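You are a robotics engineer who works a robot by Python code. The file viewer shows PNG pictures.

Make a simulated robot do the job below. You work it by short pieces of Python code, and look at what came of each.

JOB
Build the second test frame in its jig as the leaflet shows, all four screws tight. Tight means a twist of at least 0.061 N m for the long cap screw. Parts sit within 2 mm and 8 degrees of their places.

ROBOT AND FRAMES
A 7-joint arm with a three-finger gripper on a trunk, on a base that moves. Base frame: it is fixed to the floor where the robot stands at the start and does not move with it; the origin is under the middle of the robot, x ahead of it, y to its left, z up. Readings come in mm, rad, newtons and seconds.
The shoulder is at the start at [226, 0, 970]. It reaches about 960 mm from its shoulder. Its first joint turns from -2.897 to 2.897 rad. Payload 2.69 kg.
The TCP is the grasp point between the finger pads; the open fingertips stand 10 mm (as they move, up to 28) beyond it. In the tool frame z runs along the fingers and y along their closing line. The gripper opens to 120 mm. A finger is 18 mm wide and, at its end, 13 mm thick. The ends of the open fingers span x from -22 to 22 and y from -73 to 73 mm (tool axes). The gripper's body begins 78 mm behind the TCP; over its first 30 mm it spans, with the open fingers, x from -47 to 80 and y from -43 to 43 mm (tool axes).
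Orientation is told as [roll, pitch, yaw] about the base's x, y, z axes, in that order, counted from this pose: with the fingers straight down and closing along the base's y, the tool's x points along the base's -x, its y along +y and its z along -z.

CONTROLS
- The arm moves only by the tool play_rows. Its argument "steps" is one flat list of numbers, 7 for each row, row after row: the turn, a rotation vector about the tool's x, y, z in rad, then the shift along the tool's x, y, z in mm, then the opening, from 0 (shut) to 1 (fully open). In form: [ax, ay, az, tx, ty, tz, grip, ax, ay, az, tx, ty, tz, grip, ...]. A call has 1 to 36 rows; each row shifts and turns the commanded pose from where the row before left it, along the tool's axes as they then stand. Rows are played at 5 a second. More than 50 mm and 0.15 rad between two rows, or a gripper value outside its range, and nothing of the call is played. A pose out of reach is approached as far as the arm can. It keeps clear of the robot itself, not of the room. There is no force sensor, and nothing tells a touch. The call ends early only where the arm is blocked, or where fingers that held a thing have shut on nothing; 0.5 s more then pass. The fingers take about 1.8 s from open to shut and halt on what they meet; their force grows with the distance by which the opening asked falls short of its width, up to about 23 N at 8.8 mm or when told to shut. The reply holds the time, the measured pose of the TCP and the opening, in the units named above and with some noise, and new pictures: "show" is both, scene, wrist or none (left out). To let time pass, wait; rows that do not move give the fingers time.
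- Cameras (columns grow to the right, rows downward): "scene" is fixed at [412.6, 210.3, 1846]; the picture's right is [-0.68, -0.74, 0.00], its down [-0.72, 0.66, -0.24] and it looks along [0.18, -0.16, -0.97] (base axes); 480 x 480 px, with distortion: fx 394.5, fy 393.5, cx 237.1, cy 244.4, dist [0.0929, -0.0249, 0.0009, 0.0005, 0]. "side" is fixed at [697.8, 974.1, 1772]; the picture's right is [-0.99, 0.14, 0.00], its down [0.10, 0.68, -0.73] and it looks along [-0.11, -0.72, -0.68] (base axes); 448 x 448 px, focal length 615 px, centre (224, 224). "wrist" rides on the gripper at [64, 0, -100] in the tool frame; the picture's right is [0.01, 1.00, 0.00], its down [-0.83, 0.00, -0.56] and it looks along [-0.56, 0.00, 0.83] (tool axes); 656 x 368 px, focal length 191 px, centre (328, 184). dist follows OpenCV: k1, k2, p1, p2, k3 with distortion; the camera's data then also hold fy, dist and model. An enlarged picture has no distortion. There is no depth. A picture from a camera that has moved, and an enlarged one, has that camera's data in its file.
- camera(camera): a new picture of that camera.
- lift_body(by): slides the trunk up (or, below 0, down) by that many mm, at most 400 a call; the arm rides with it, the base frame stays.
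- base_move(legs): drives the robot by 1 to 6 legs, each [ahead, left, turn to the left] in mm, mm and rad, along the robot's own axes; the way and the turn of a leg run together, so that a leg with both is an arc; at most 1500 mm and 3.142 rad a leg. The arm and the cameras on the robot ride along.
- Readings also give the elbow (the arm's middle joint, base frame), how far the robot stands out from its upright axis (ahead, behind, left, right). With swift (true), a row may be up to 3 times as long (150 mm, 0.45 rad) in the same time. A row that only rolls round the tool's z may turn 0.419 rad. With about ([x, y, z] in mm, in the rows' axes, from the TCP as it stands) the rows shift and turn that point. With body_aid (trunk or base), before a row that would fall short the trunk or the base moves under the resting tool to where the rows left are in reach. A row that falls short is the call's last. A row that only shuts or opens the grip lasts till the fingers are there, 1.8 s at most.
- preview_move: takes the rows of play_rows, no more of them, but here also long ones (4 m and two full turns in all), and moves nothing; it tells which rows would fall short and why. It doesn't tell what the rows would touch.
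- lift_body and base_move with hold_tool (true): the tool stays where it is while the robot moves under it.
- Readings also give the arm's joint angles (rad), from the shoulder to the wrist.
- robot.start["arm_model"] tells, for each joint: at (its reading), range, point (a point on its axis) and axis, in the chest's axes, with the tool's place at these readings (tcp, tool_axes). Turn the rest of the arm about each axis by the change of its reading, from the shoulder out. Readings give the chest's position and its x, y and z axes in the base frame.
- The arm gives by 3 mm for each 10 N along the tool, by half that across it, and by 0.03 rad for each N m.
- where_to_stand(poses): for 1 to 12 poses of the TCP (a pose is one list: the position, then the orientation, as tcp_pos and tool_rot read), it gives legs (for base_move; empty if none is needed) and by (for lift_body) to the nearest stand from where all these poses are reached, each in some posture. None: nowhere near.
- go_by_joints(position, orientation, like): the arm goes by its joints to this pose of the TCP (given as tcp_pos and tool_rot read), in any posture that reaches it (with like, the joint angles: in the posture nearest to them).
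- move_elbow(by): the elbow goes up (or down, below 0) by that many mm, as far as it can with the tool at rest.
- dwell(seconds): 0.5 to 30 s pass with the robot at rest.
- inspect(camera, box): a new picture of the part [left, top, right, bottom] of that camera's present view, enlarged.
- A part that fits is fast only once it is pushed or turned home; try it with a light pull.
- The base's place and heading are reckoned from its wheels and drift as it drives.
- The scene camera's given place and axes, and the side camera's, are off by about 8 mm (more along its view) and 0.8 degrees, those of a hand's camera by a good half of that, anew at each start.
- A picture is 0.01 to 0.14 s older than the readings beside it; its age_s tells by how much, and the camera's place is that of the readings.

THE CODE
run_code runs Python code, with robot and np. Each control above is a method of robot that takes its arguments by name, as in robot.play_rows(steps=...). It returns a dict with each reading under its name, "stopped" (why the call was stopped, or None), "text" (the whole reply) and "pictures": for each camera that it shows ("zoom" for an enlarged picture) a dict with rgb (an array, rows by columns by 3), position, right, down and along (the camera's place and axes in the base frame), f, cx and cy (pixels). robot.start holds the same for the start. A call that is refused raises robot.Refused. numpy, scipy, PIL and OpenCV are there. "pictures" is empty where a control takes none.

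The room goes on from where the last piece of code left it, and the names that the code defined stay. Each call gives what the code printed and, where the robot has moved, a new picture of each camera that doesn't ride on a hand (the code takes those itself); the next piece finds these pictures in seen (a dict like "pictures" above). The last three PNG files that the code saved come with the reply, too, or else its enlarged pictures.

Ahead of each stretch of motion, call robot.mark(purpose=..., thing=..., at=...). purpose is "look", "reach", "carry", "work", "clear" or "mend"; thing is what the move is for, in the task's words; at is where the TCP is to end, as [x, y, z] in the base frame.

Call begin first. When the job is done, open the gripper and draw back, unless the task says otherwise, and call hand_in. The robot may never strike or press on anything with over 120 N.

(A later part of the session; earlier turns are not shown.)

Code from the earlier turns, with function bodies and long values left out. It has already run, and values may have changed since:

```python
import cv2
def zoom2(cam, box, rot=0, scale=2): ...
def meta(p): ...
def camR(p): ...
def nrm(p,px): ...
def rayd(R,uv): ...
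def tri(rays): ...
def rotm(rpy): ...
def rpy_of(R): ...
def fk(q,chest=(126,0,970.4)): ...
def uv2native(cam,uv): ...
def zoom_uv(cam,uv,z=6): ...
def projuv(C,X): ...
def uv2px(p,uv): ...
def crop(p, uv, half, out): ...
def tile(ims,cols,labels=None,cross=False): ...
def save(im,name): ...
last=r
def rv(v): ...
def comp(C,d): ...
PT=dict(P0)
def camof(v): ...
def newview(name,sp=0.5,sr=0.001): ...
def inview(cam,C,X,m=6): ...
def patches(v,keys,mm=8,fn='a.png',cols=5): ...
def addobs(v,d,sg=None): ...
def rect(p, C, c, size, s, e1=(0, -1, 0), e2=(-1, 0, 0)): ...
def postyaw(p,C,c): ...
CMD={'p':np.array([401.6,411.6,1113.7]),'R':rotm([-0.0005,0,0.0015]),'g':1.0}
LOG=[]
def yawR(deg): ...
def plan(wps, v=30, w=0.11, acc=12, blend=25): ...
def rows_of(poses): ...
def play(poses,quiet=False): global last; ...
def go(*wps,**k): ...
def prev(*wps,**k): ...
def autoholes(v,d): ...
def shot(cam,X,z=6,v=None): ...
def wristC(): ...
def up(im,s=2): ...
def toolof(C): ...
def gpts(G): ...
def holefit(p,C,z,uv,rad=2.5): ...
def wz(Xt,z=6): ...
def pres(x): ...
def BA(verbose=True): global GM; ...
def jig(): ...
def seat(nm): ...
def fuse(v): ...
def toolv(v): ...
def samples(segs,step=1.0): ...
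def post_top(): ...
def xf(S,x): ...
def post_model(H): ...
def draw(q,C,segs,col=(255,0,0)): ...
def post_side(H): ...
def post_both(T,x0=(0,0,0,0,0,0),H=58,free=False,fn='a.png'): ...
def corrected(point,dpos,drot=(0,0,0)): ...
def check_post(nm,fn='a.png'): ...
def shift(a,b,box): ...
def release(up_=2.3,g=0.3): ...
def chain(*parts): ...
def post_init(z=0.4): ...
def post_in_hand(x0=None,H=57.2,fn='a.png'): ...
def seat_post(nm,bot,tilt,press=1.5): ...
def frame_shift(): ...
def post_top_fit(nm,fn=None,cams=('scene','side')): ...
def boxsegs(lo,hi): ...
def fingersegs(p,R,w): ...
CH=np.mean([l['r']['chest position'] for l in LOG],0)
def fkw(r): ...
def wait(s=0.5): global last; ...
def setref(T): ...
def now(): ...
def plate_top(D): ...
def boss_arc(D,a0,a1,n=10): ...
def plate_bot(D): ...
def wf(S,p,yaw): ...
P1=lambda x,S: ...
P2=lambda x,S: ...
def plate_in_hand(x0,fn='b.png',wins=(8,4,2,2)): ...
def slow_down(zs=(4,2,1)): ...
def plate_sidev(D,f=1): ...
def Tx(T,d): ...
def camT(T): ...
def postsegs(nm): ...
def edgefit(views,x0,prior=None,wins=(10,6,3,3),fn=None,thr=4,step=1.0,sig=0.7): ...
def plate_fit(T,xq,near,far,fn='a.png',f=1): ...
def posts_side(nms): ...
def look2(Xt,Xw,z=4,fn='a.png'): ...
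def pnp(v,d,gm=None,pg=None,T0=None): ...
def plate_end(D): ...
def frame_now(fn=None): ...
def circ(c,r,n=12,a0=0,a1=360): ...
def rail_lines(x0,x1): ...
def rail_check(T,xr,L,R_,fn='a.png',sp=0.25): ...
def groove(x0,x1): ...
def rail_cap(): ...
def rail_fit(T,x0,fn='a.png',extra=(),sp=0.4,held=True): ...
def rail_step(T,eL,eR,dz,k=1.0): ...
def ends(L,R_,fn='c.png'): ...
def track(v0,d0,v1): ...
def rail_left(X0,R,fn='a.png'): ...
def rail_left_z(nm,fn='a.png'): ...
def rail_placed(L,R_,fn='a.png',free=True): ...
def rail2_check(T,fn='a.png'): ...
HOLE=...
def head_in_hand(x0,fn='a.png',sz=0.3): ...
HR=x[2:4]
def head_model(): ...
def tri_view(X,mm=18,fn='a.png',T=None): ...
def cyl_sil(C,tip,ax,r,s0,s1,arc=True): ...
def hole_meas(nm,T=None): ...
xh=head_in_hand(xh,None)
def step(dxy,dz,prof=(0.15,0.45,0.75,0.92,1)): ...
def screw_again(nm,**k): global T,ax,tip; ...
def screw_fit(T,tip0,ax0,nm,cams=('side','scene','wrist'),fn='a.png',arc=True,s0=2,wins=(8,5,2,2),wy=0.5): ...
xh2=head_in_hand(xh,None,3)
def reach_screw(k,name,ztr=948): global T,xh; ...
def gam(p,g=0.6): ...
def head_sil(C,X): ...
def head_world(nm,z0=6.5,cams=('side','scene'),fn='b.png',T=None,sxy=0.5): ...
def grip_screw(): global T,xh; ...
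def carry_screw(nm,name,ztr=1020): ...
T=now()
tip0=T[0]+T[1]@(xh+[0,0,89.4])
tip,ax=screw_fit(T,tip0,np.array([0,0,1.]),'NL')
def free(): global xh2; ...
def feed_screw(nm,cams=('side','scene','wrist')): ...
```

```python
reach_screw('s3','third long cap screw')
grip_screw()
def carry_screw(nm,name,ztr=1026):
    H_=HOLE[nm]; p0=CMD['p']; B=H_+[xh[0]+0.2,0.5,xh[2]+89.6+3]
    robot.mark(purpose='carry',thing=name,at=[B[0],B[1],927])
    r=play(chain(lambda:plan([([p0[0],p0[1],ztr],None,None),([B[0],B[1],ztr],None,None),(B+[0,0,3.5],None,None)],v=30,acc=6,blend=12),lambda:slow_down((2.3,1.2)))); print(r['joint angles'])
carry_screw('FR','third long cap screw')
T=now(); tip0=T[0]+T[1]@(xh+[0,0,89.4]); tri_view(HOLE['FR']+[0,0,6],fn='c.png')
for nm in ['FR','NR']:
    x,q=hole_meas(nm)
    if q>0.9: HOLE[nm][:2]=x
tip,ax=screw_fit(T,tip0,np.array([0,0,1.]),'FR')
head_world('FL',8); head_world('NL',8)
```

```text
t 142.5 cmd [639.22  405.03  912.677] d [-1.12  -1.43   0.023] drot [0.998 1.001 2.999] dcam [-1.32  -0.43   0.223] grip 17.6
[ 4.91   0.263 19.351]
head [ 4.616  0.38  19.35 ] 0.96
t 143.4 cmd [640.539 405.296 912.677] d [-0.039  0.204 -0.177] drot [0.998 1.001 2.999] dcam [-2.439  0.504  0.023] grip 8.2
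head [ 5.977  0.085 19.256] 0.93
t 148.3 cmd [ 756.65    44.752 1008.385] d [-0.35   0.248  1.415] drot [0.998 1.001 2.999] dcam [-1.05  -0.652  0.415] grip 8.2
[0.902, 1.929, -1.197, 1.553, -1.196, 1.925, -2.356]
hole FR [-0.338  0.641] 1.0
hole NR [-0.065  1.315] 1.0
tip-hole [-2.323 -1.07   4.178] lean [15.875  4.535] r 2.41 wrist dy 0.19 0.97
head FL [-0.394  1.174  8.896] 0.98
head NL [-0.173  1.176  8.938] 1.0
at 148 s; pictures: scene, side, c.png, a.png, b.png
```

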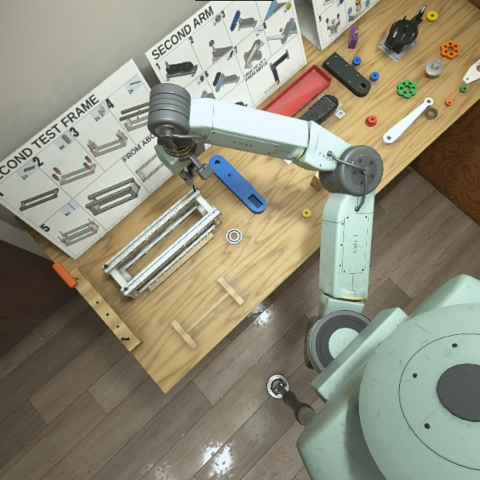

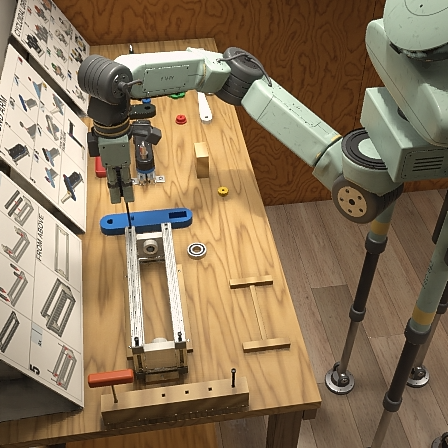

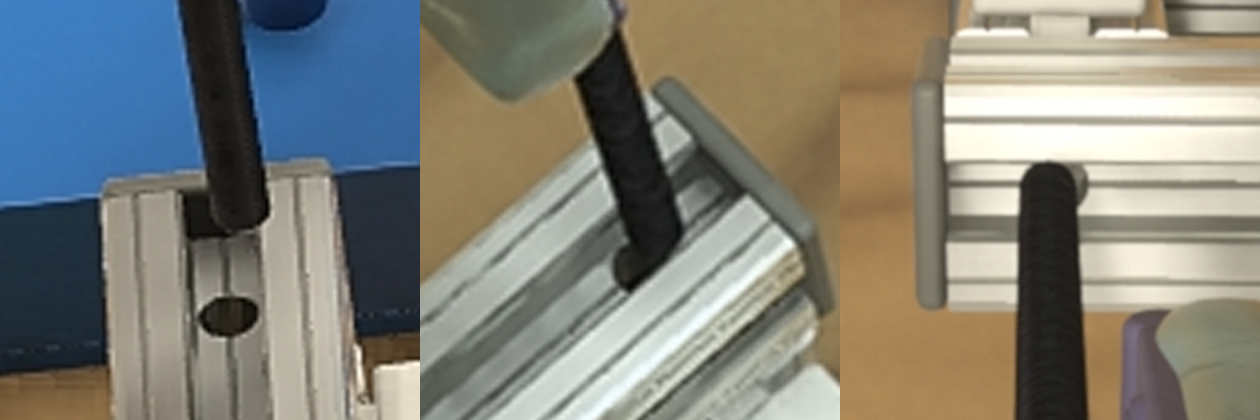

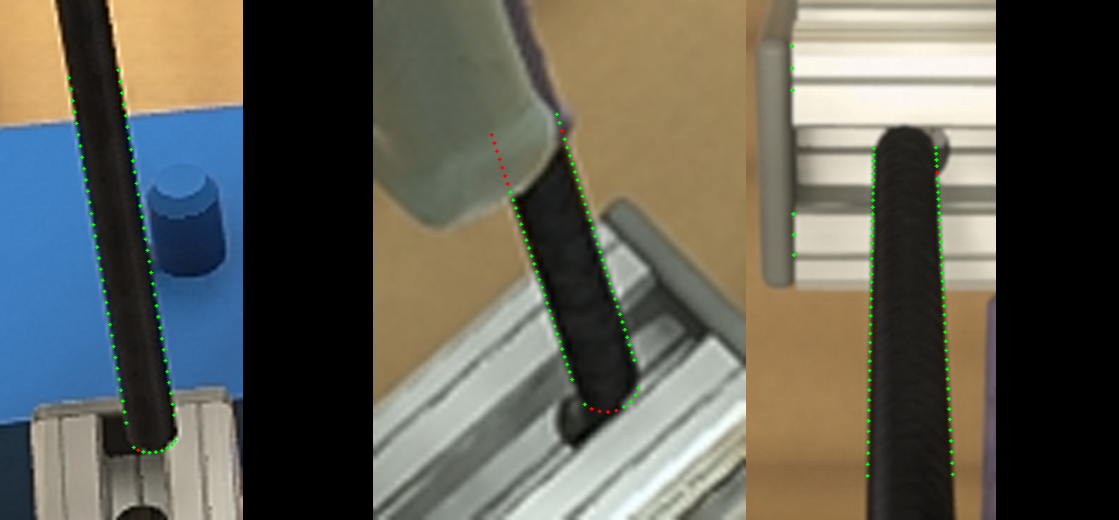

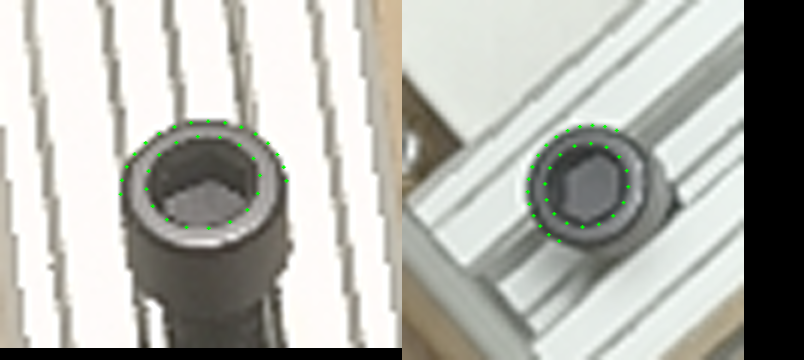

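```python
frame_now()
ims=[]
for nm in ['FR','NR','FL','NL']:
    X=HOLE[nm]+[-10,0,-48]; p=shot('scene',X); im,_=rect(p,p['C'],X,(40,110),6,(0,-1,0),(0,0,-1)); im=im.copy()
    for y in (-10,-3.1,3.1,10): im[::6,int(120+6*y)]=(255,0,0)
    ims.append(im)
save(tile(ims,4,['FR','NR','FL','NL']),'a.png')
ims=[]
for nm in ['FR','NR','FL','NL']:
    X=HOLE[nm]+[0,10,-48]; p=shot('side',X); im,_=rect(p,p['C'],X,(40,110),6,(-1,0,0),(0,0,-1)); im=im.copy()
    for y in (-10,-3.1,3.1,10): im[::6,int(120+6*y)]=(255,0,0)
    ims.append(im)
save(tile(ims,4,['FR','NR','FL','NL']),'b.png')
```

```text
capF [-0.83   0.905] 0.684
capN [-0.703  0.554] 0.989
inF [-0.298  3.356] 0.954
inN [-1.166  2.859] 0.934
at 148 s; pictures: a.png, b.png
```

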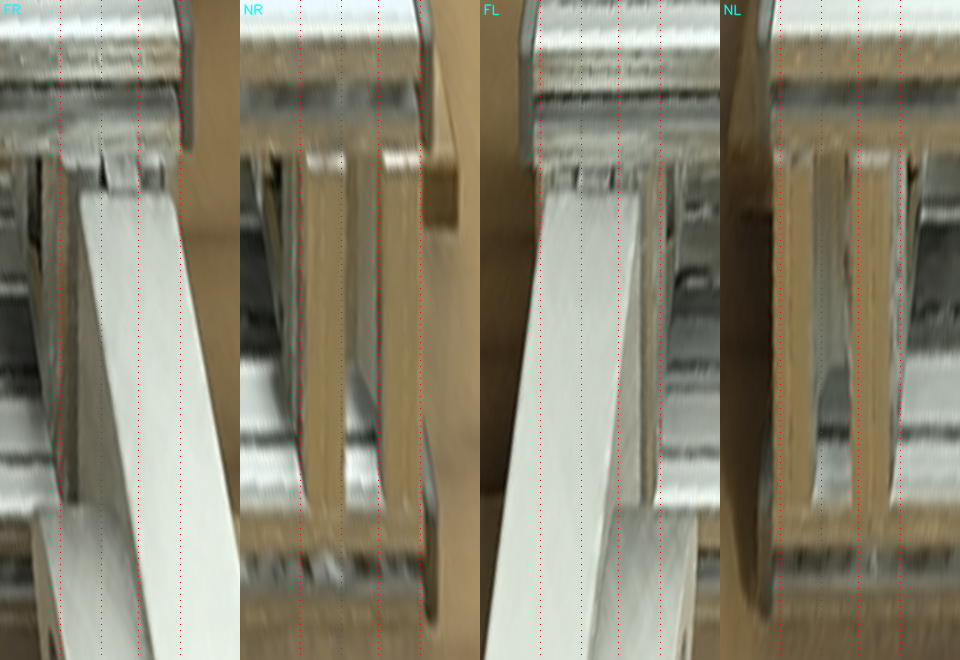

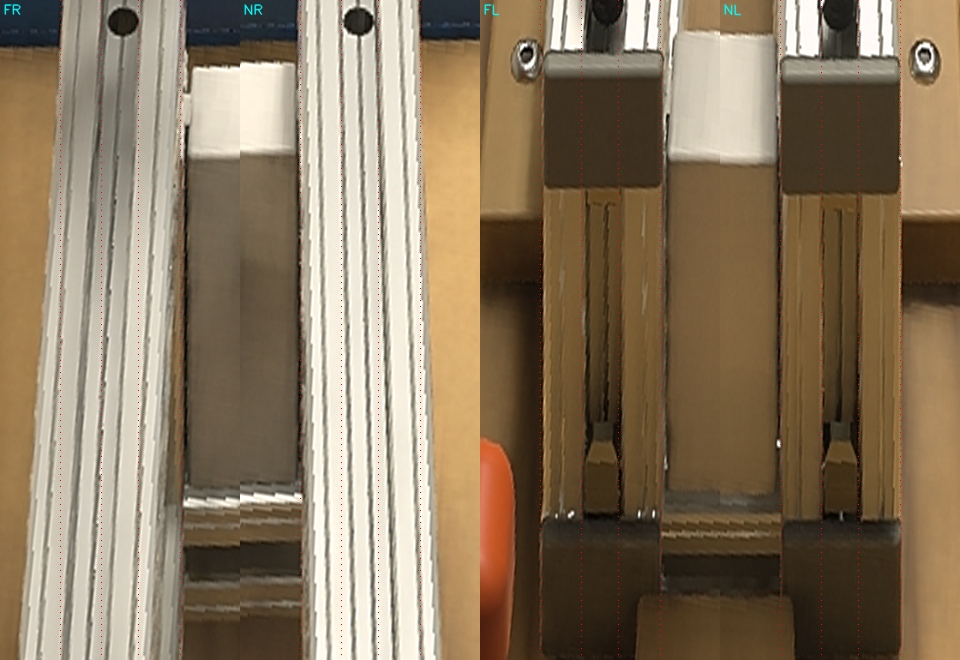

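```python
def feed_screw(nm,cams=('side','scene','wrist')):
    global ax
    e=tip-HOLE[nm]; dr=0.85*np.array([ax[1],-ax[0],0])
    p1,R1=corrected(tip,np.r_[-0.85*e[:2],0],dr); ax=rv(dr)@ax
    play([(p1-[0,0,z*(e[2]-1.2)],R1,CMD['g']) for z in (0.1,0.4,0.8,1)]); e=screw_again(nm,fn=None,cams=cams)
    assert np.abs(e[:2]).max()<1.3
    step(-0.7*e[:2],e[2]+9.3,(0.03,0.2,0.45,0.7,0.88,1)); e=screw_again(nm,arc=False,s0=13,fn=None,cams=cams); free()
    step(-0.5*e[:2],14,(0.15,0.45,0.7,0.88,1)); e=screw_again(nm,arc=False,s0=27,cams=cams); free()
    h=CMD['p'][2]-27.2-HOLE[nm][2]-4.5
    go((CMD['p']+np.r_[-0.5*np.clip(e[:2]+ax[:2]*50,-1,1),-h],None,None),v=10,acc=3); free()
feed_screw('FR')
robot.mark(purpose='clear',thing='third long cap screw',at=CMD['p'].tolist())
play([(CMD['p'],CMD['R'],0.15)])
tri_view(HOLE['FR']+[0,0,6],fn='c.png')
```

```text
t 149.4 cmd [ 757.171   45.246 1005.519] d [0.229 0.354 1.881] drot [-3.854 -0.514  2.973] dcam [-1.227  0.738  0.955] grip 8.2
tip-hole [ 0.461 -0.015  1.464] lean [2.807 5.768] r 2.44 wrist dy -0.28 0.99
t 151.0 cmd [756.848  45.257 994.755] d [0.552 1.243 0.045] drot [-3.854 -0.514  2.973] dcam [-0.004  0.527  0.119] grip 8.2
tip-hole [ 0.546  0.035 -9.311] lean [3.053 7.206] r 2.42 wrist dy -0.69 0.99
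head [ 5.812  0.086 19.42 ] 0.87
dz 1.02
t 152.2 cmd [756.575  45.239 980.755] d [-0.175  0.361  1.145] drot [-1.854 -0.511  3.001] dcam [-0.331 -0.255  2.119] grip 8.2
tip-hole [  0.04   -0.505 -23.415] lean [1.425 7.031] r 2.42 wrist dy -0.66 0.97
head [ 5.711  0.087 19.623] 0.9
dz 0.92
t 154.2 cmd [756.519  45.316 928.229] d [1.281 2.184 1.471] drot [-3.857  1.486  2.977] dcam [0.724 1.168 0.644] grip 8.2
head [ 5.588  0.12  19.738] 0.97
dz 0.62
t 154.7 cmd [756.519  45.316 928.229] d [1.181 2.284 1.471] drot [-3.854 -0.514  2.973] dcam [0.424 1.368 0.544] grip 17.8
at 155 s; pictures: scene, side, a.png, c.png
```

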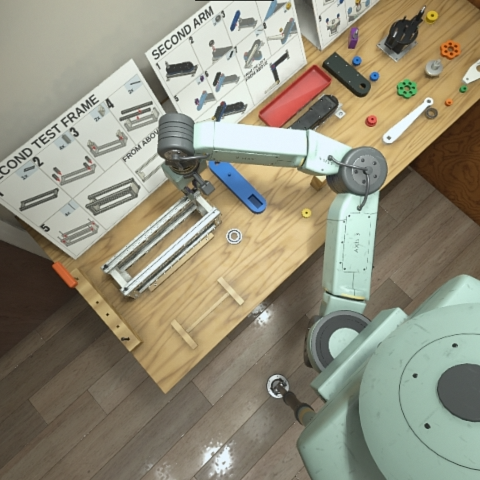

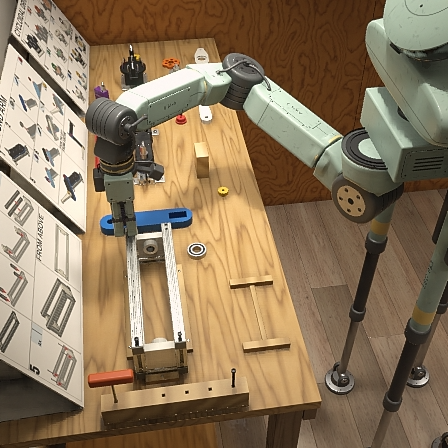

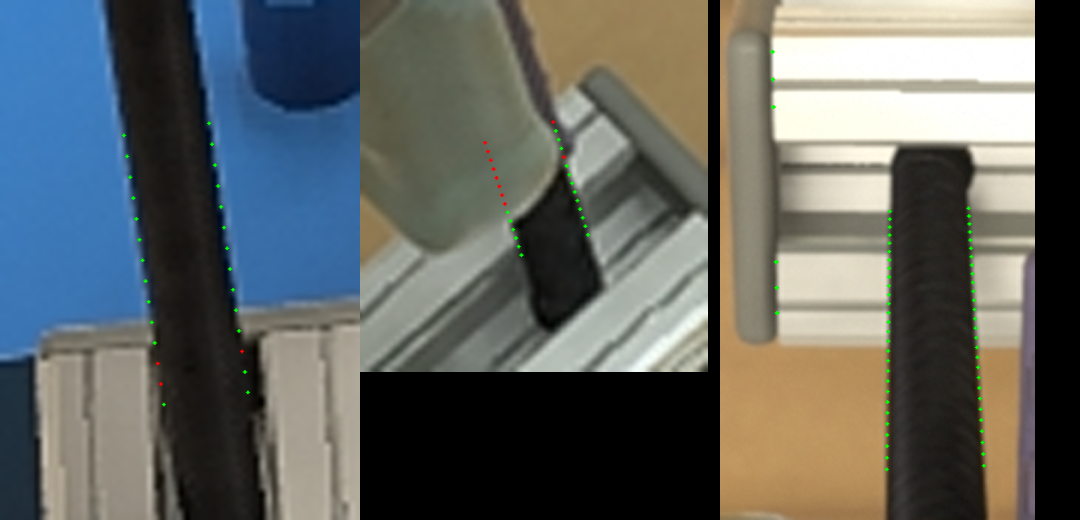

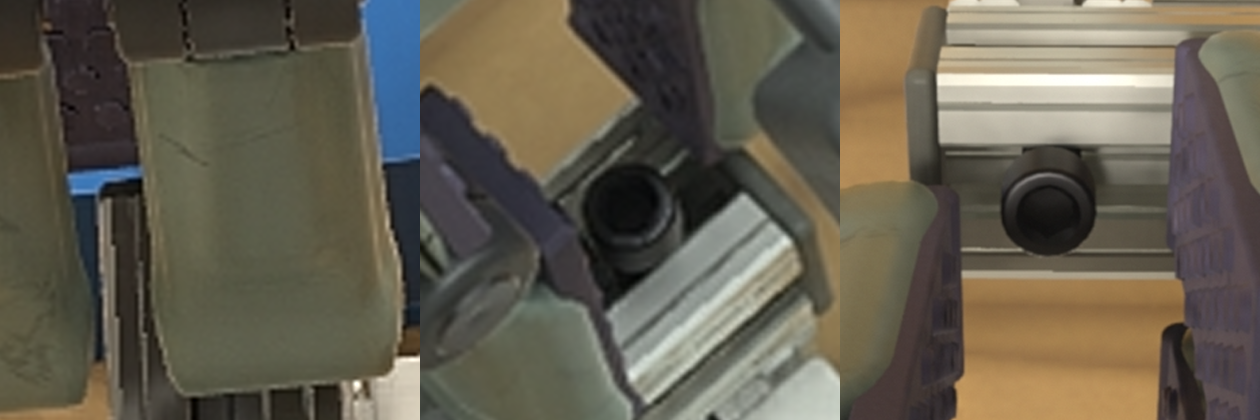

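```python
def reach_screw(k,name,ztr=952):
    global T,xh
    B=PT[k]+[7.7,0.7,19.5]; p0=CMD['p']
    robot.mark(purpose='reach',thing=name,at=B.tolist())
    play(chain(lambda:plan([([p0[0],p0[1],ztr],None,None),([B[0],B[1],ztr],yawR(0),None),(B+[0,0,7],None,None)],v=38,acc=8,blend=16),slow_down))
    T=now(); x0=(PT[k]-T[0])@T[1]; print(x0); xh=head_in_hand(x0,None,0.05)
reach_screw('s4','fourth long cap screw')
grip_screw()
carry_screw('NR','fourth long cap screw')
T=now(); tip0=T[0]+T[1]@(xh+[0,0,89.4]); tri_view(HOLE['NR']+[0,0,6],fn='c.png')
x,q=hole_meas('NR')
if q>0.9: HOLE['NR'][:2]=x
tip,ax=screw_fit(T,tip0,np.array([0,0,1.]),'NR')
```

```text
t 158.9 cmd [600.416 405.233 912.714] d [-1.816  1.367  0.686] drot [0.998 2.001 1.999] dcam [-0.816  1.067  0.986] grip 17.8
[ 5.896 -1.192 20.033]
head [ 5.88  -1.594 20.031] 1.0
t 159.8 cmd [600.85  404.117 912.714] d [-0.75   1.283  1.186] drot [0.998 2.001 1.999] dcam [-0.55   0.583 -0.414] grip 8.2
head [ 7.125  0.073 19.996] 0.96
t 164.6 cmd [ 682.797   46.054 1009.109] d [1.503 1.846 1.591] drot [0.998 2.001 1.999] dcam [-0.397  1.846  1.991] grip 8.2
[1.059, 1.944, -1.112, 1.805, -1.075, 1.894, -2.227]
hole NR [-0.016  0.014] 1.0
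tip-hole [0.772 2.309 5.46 ] lean [-5.626 -4.801] r 2.42 wrist dy 0.45 0.96
at 165 s; pictures: scene, side, b.png, c.png, a.png
```

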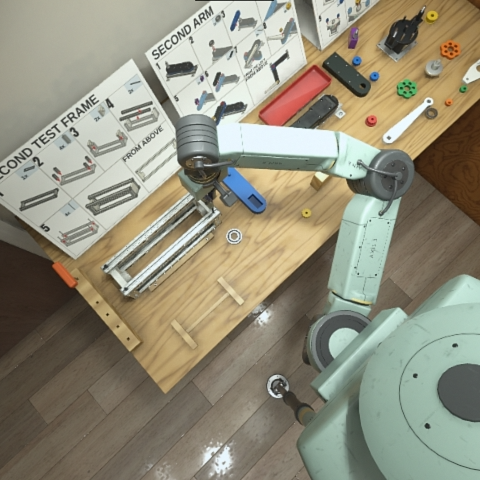

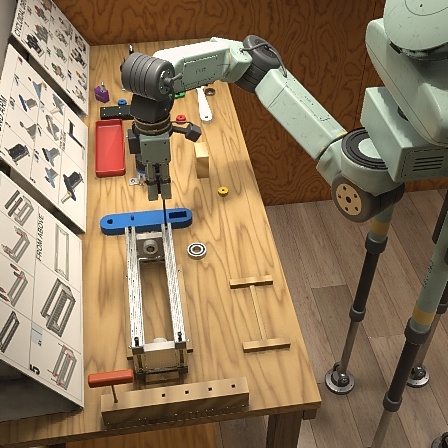

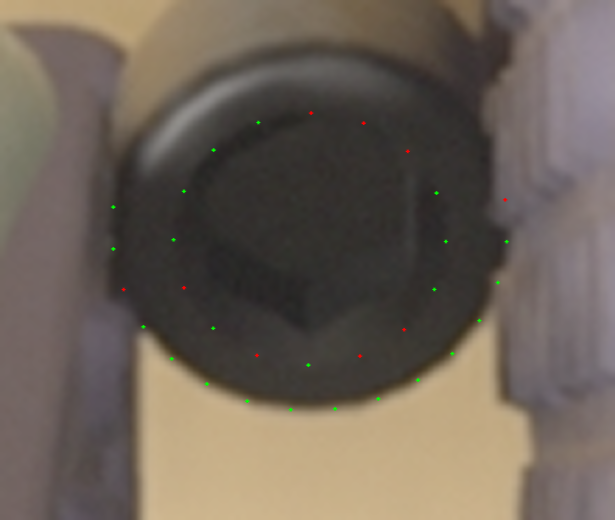

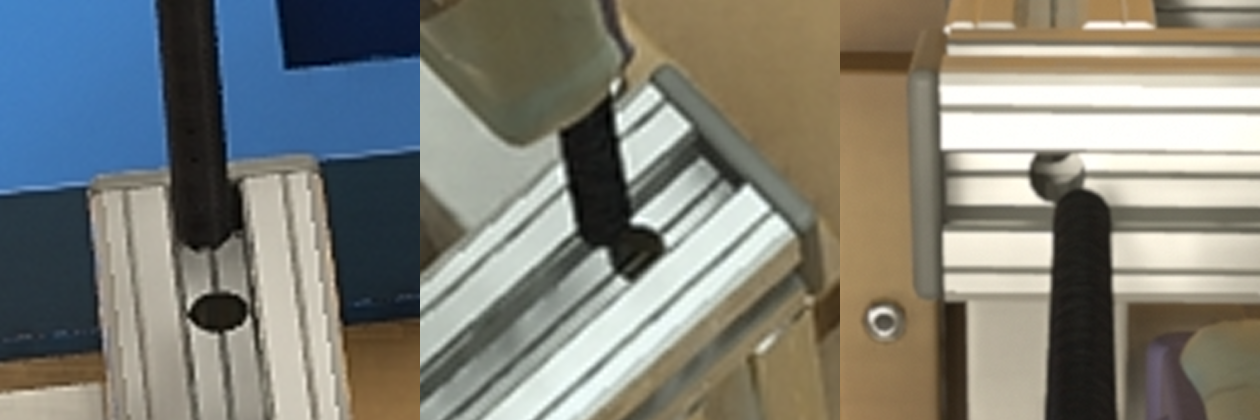

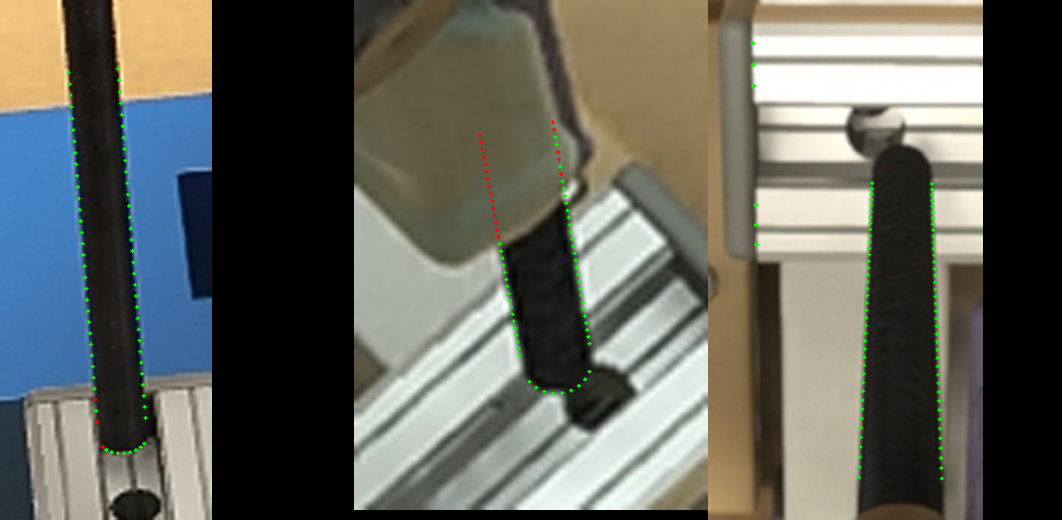

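```python
HOLE['NR'][1]-=0.2
feed_screw('NR')
robot.mark(purpose='clear',thing='fourth long cap screw',at=CMD['p'].tolist())
play([(CMD['p'],CMD['R'],0.15)])
tri_view(HOLE['NR']+[0,0,6],fn='c.png')
pk1=shot('side',[792,405,890]); pk2=shot('scene',[792,405,890])
q1=crop(pk1,projuv(pk1['C'],[792,405,890]),160,640); q2=crop(pk2,projuv(pk2['C'],[792,405,895]),128,640)
save(tile([q1['rgb'],q2['rgb']],2,None,True),'b.png')
```

```text
t 165.7 cmd [ 682.653   44.358 1004.823] d [-0.053  1.342  1.177] drot [-1.922  2.215  3.021] dcam [1.668 1.333 0.973] grip 8.2
tip-hole [-0.355 -0.099  0.662] lean [-0.407  1.103] r 2.41 wrist dy -0.01 0.95
t 167.4 cmd [682.901  44.427 994.861] d [0.499 0.573 0.939] drot [-1.922  2.215  3.021] dcam [-1.28  -0.636  1.235] grip 8.2
tip-hole [ -0.709  -0.544 -10.076] lean [-6.64  -7.001] r 2.42 wrist dy -0.21 0.97
head [ 7.512 -0.006 19.149] 0.79
dz -0.59
t 168.6 cmd [683.256  44.7   980.861] d [0.944 0.6   0.839] drot [-1.924  3.215  3.022] dcam [0.465 1.892 0.435] grip 8.2
tip-hole [  0.558  -0.416 -23.61 ] lean [-1.831 -8.521] r 2.42 wrist dy -0.22 0.94
head [ 7.844 -0.014 18.488] 0.96
dz -0.12
Traceback (most recent call last):
  File "code97", line 3, in <module>
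    feed_screw('NR')
    ~~~~~~~~~~^^^^^^
  File "code95", line 9, in feed_screw
    step(-0.5*e[:2],14,(0.15,0.45,0.7,0.88,1)); e=screw_again(nm,arc=False,s0=27,cams=cams); free()
                                                                                             ~~~~^^
  File "code92", line 6, in free
    assert dz<2.0 and abs(xh2[2]-xh[2])<1.3, 'blocked'
           ^^^^^^^^^^^^^^^^^^^^^^^^^^^^^^^^
AssertionError: blocked
at 169 s; pictures: scene, side, a.png
```

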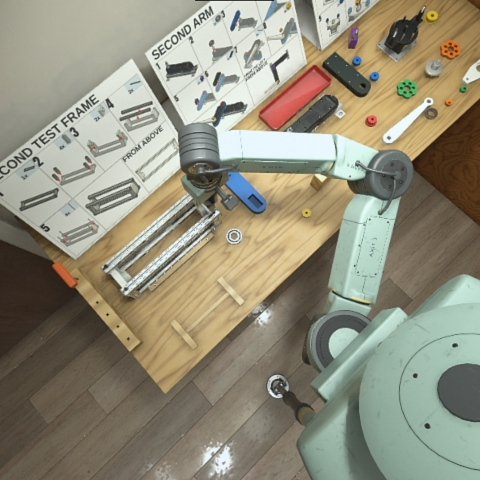

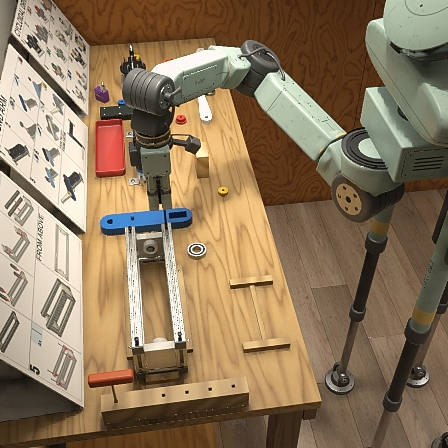

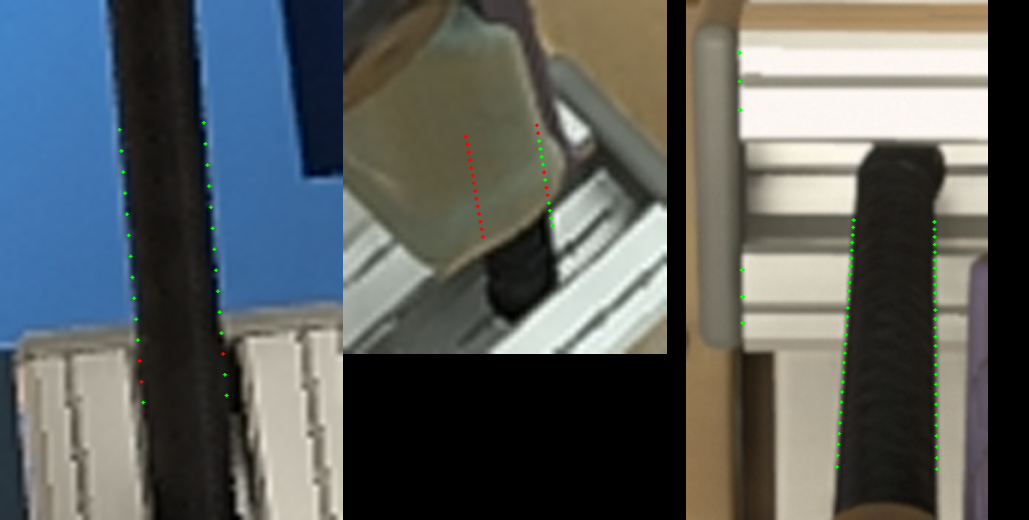

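```python
xh2=head_in_hand(xh,None,0.02); assert abs(xh2[0]-xh[0])<0.4
e=tip-HOLE['NR']; h=CMD['p'][2]-27.2-HOLE['NR'][2]-4.5
go((CMD['p']+np.r_[-0.5*np.clip(e[:2]+ax[:2]*50,-1,1),-h],None,None),v=10,acc=3); head_in_hand(xh,None,0.02)
robot.mark(purpose='clear',thing='fourth long cap screw',at=CMD['p'].tolist())
play([(CMD['p'],CMD['R'],0.15)])
tri_view(HOLE['NR']+[0,0,6],fn='c.png')
pk1=shot('side',[792,405,890]); pk2=shot('scene',[792,405,890])
q1=crop(pk1,projuv(pk1['C'],[792,405,890]),160,640); q2=crop(pk2,projuv(pk2['C'],[792,405,895]),128,640)
save(tile([q1['rgb'],q2['rgb']],2,None,True),'b.png')
```

```text
head [ 7.11   0.012 19.996] 0.96
t 170.4 cmd [683.023  45.12  928.213] d [-0.023  0.98   0.687] drot [-1.922  2.215  3.021] dcam [-0.402  0.271  0.383] grip 8.2
head [ 7.077  0.026 19.996] 0.96
t 171.2 cmd [683.023  45.12  928.213] d [-1.223  1.58   1.087] drot [-1.922  2.215  3.021] dcam [-2.702  1.571  1.283] grip 18.0
at 171 s; pictures: scene, side, c.png, b.png
```

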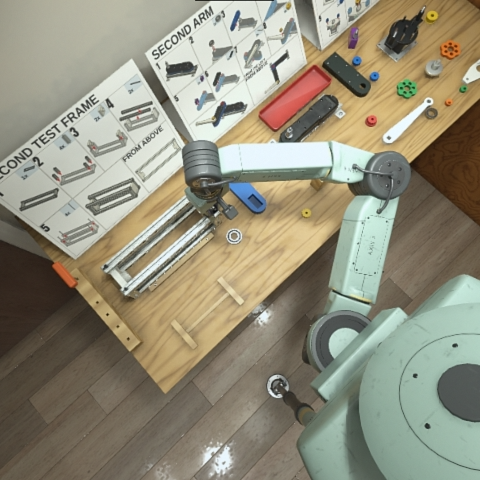

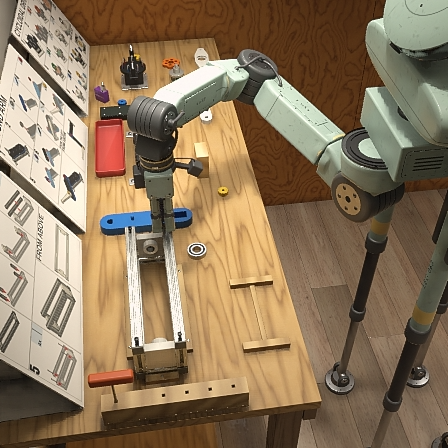

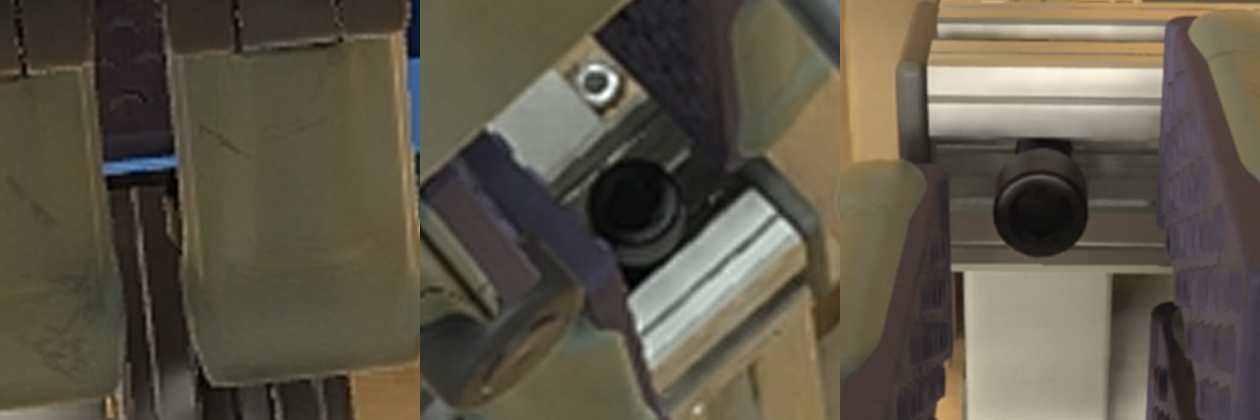

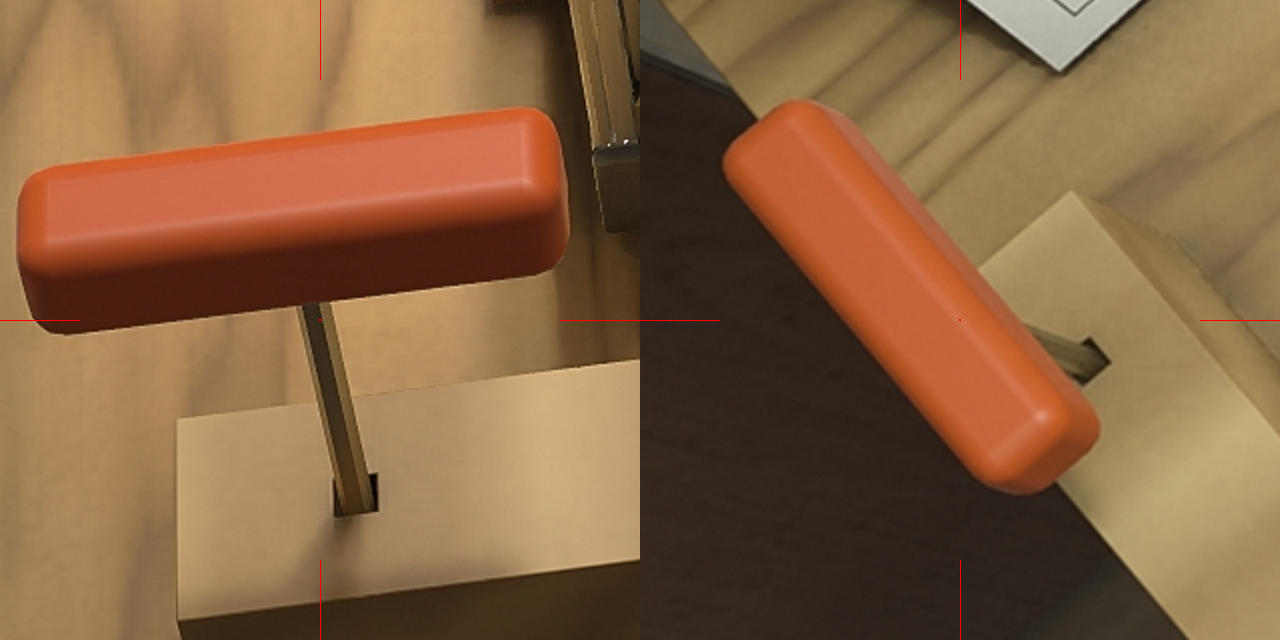

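```python
def rbox_sil(C,c,R,h,r,sel=None):
    v=R.T@(C[0]-c); S=[];ids=[]; a=np.asarray(h)-r
    for ax_ in range(3):
        o=[i for i in range(3) if i!=ax_]
        for s0 in (-1,1):
            for s1 in (-1,1):
                e=np.array([s0*a[o[0]],s1*a[o[1]]]); w=v[o]-e; d=np.linalg.norm(w); th=np.arctan2(w[1],w[0])
                for sg in (-1,1):
                    t=th+sg*np.arccos(r/d); n=np.array([np.cos(t),np.sin(t)]); key=(ax_,s0,s1,sg)
                    if (key in sel) if sel is not None else (n[0]*s0>0 and n[1]*s1>0):
                        A=np.zeros(3);A[o]=e+r*n;B=A.copy();A[ax_]=-a[ax_];B[ax_]=a[ax_];S.append([c+R@A,c+R@B]);ids.append(key)
    return (np.array(S),ids) if sel is None else np.array(S)
x0=np.r_[792.5,404.5,913,0,0,0,35,9,11,4]
vs=[]
for p in (pk1,pk2):
    _,sel=rbox_sil(p['C'],x0[:3],np.eye(3),x0[6:9],4)
    vs.append((p,lambda x,p=p,sel=sel:(p['C'],rbox_sil(p['C'],x[:3],rv(x[3:6]),x[6:9],x[9],sel))))
x,sd,q=edgefit(vs,x0,prior=lambda x:np.r_[x[3]/0.005,(x[9]-4)/0.3],wins=(12,8,4,2),fn='a.png'); print(x,sd,q); KEY0=x.copy()
def nat(cam,px):
    if cam=='side': return (np.array(px,float)-224)/615.4
    return cv2.undistortPoints(np.array([[px]],float),np.array([[394.5,0,237.1],[0,393.5,244.4],[0,0,1]]),np.array([0.0929,-0.0249,0.0009,0.0005,0]))[0,0]
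for a,b in [((131.5,58.5),(0,171)),((192,156),(83,259))]:
    print(tri([(camof(c)[0],rayd(camof(c)[1],nat(c,px))) for c,px in (('scene',a),('side',b))]))
print(last['text'])
```

```text
[792.479 404.378 913.337  -0.      0.002  -0.002  35.852   8.814   9.572   4.154] [0.029 0.029 0.06  0.005 0.003 0.002 0.039 0.065 0.127 0.223] 1.0
(array([1002.108,  -26.074, 1043.615]), [np.float64(24.210448262862467), np.float64(24.210448262862517)])
(array([881.207, -46.449, 744.476]), [np.float64(12.337965171368195), np.float64(12.33796517136819)])
t: 171.2
tcp_pos: [681.8, 46.7, 929.3]
tool_rot: [-0.006, 0.007, 0.003]
grip_width: 18.0
joint angles: [1.089, 1.831, -1.22, 1.955, -1.189, 1.794, -2.189]
elbow: [456.0, -219.1, 1075.7]
joints allow a turn about the tool's z of: [5.236, -0.873]
trunk travel left (down, up): [-547.0, 66.0]
robot x, y, heading: [41.1, 71.8, 0.003]
stands out: [695.0, 306.0, 306.0, 358.0]
chest position: [166.1, 70.8, 971.9]
chest axes: [[1.0, 0.0021, 0.0], [-0.0021, 1.0, 0.0], [0.0, 0.0, 1.0]]
at 171 s; pictures: a.png
```

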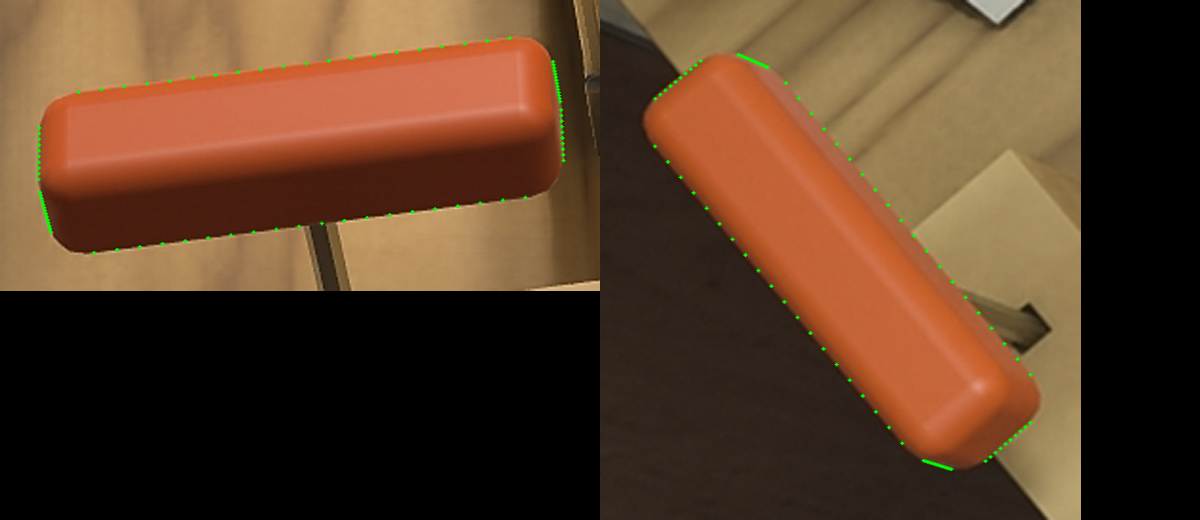

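```python
robot.mark(purpose='clear',thing='fourth long cap screw',at=[683,45,978])
p_before=now()[0]
last=robot.lift_body(by=50); print(last['text'])
CMD['p']=CMD['p']+[0,0,50]; CH=CH+[0,0,50]; NLOG=len(LOG); print(now()[0]-CMD['p'])
HEAD={nm:head_world(nm,8.9,fn='b.png',sxy=1.5) for nm in ['FL','NL','FR','NR']}
B=KEY0[:3]+[0.3,0.5,9.5]
wp=[([B[0],B[1],978],yawR(-0.2),0.26),(B+[0,0,7],None,None)]
prev(*wp,v=38,acc=8,blend=16)
robot.mark(purpose='reach',thing='hex key',at=B.tolist())
r=play(chain(lambda:plan(wp,v=38,acc=8,blend=16),slow_down)); print(r['text'])
KH=KEY0[6:9]
def handle_in_hand(x0,fn='a.png',sz=0.3,wins=(12,8,4,2),st=0.01):
    p=wz([8,0,x0[2]-5],3); _,sel=rbox_sil(p['Ct'],np.array(x0[:3]),rv(x0[3:6]),KH,4.1)
    x,sd,q=edgefit([(p,lambda x:(p['Ct'],rbox_sil(p['Ct'],x[:3],rv(x[3:6]),KH,4.1,sel)))],x0,prior=lambda x:np.r_[(x[2]-x0[2])/sz,(x[3:5]-x0[3:5])/st],wins=wins,fn=fn)
    print('handle',x[:3],1e3*x[3:],q); return x
T=now(); xk=np.r_[(KEY0[:3]-T[0])@T[1],0,0,0]; print(xk); xk=handle_in_hand(xk)
```

```text
t: 172.4
tcp_pos: [682.5, 45.6, 979.4]
tool_rot: [-0.006, 0.007, 0.003]
grip_width: 18.0
joint angles: [1.093, 1.841, -1.225, 1.953, -1.182, 1.784, -2.192]
elbow: [452.3, -218.6, 1127.9]
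trunk travel left (down, up): [-597.0, 16.0]
robot x, y, heading: [41.2, 71.8, 0.003]
stands out: [695.0, 306.0, 306.0, 359.0]
chest position: [166.3, 72.3, 1020.4]
chest axes: [[1.0, 0.0021, -0.0003], [-0.0021, 1.0, 0.0], [0.0003, 0.0, 1.0]]
[-0.945  0.529 -0.222]
head FL [-0.418  1.183  8.921] 1.0
head NL [-0.172  1.196  8.954] 1.0
head FR [-0.584 -1.946  6.956] 0.78
head NR [-0.438 -0.205  9.029] 0.91
15 every row is in reach
t 176.3 cmd [792.779 404.878 922.837] d [0.321 0.822 0.963] drot [-0.995  3.002  3.492] dcam [-1.28   1.298 -0.437] grip 30.0
t: 176.3
tcp_pos: [793.1, 405.7, 923.8]
tool_rot: [-0.001, 0.003, 0.0]
grip_width: 30.0
joint angles: [0.033, 1.831, -1.567, 1.162, -1.33, 1.681, -1.997]
elbow: [614.8, 96.2, 1112.6]
joints allow a turn about the tool's z of: [5.061, -0.873]
trunk travel left (down, up): [-597.0, 16.0]
robot x, y, heading: [41.1, 71.8, 0.003]
stands out: [803.0, 306.0, 382.0, 306.0]
chest position: [166.2, 72.4, 1020.4]
chest axes: [[1.0, 0.0021, 0.0], [-0.0021, 1.0, 0.0], [0.0, 0.0, 1.0]]
[-0.411 -1.488  9.961  0.     0.     0.   ]
handle [-1.049 -1.652  9.836] [ 1.149  1.463 -2.224] 0.82
at 176 s; pictures: scene, side, b.png, a.png
```

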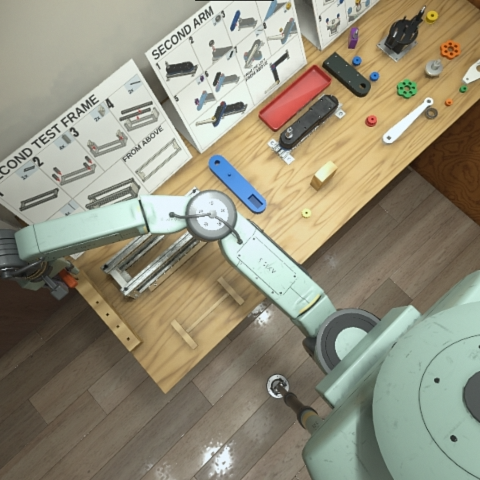

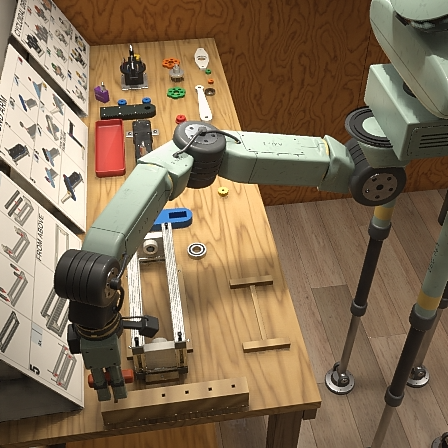

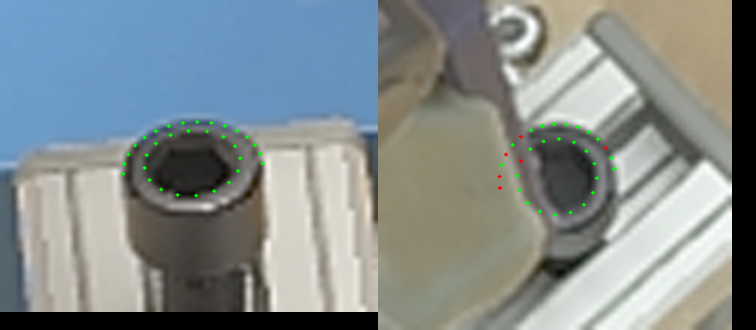

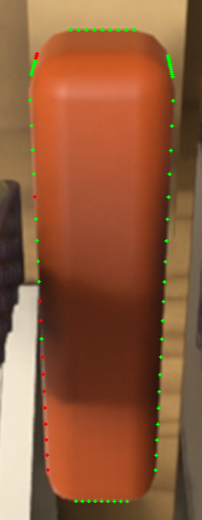

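```python
for nm in ['FR','NR']: HEAD[nm]=head_world(nm,8.9,fn=None,sxy=0.7)
p1=CMD['p']+CMD['R']@np.array([0.85*xk[0],0.85*xk[1],0])
r=play([(p1,CMD['R'],0.2),(p1,CMD['R'],0.0)]); KEYCMD=dict(CMD); KEYT=now()
xk=handle_in_hand(np.r_[0,0,xk[2],0,0,0]); assert 16<r['grip_width']<20
H_=HEAD['FL']; p0=CMD['p']; B=np.array([H_[0]+xk[0],H_[1]+0.3,H_[2]+124+2])
robot.mark(purpose='carry',thing='hex key',at=B.tolist())
r=play(chain(lambda:plan([([p0[0],p0[1],1045],None,None),([B[0],B[1],1045],yawR(0),None),(B+[0,0,3.5],None,None)],v=22,acc=5,blend=12),lambda:slow_down((2.3,1.2)))); print(r['text'])
xk=handle_in_hand(xk)
tri_view(H_+[0,0,6],fn='c.png')
pg=shot('side',CMD['p']+[0,0,0],2.8); save(up(pg['rgb']),'b.png')
```

```text
head FR [-1.397  0.696 10.794] 0.85
head NR [-0.383  0.049  9.282] 0.81
t 177.2 cmd [793.666 403.471 922.837] d [-1.166  2.029 -0.337] drot [-0.992  3.003  1.492] dcam [-0.167  2.506  0.863] grip 17.7
handle [-0.245 -0.03   9.636] [0.081 1.791 7.755] 0.78
t 180.7 cmd [ 748.711  325.731 1031.542] d [-1.311  0.869  1.558] drot [-3.  0.  0.] dcam [-1.311  0.869  0.258] grip 17.7
t: 180.7
tcp_pos: [747.4, 326.6, 1033.1]
tool_rot: [-0.003, 0.0, 0.0]
grip_width: 17.7
joint angles: [0.279, 1.995, -1.403, 1.384, -1.175, 1.801, -1.951]
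elbow: [587.3, 14.9, 1171.9]
joints allow a turn about the tool's z of: [4.887, -1.047]
trunk travel left (down, up): [-597.0, 16.0]
robot x, y, heading: [41.1, 71.8, 0.003]
stands out: [756.0, 306.0, 306.0, 306.0]
chest position: [166.2, 72.3, 1020.2]
chest axes: [[1.0, 0.0021, 0.0], [-0.0021, 1.0, 0.0], [0.0, 0.0, 1.0]]
handle [-0.339  0.059  9.966] [-1.974  5.013  1.065] 0.84
at 181 s; pictures: scene, side, a.png, c.png, b.png
```

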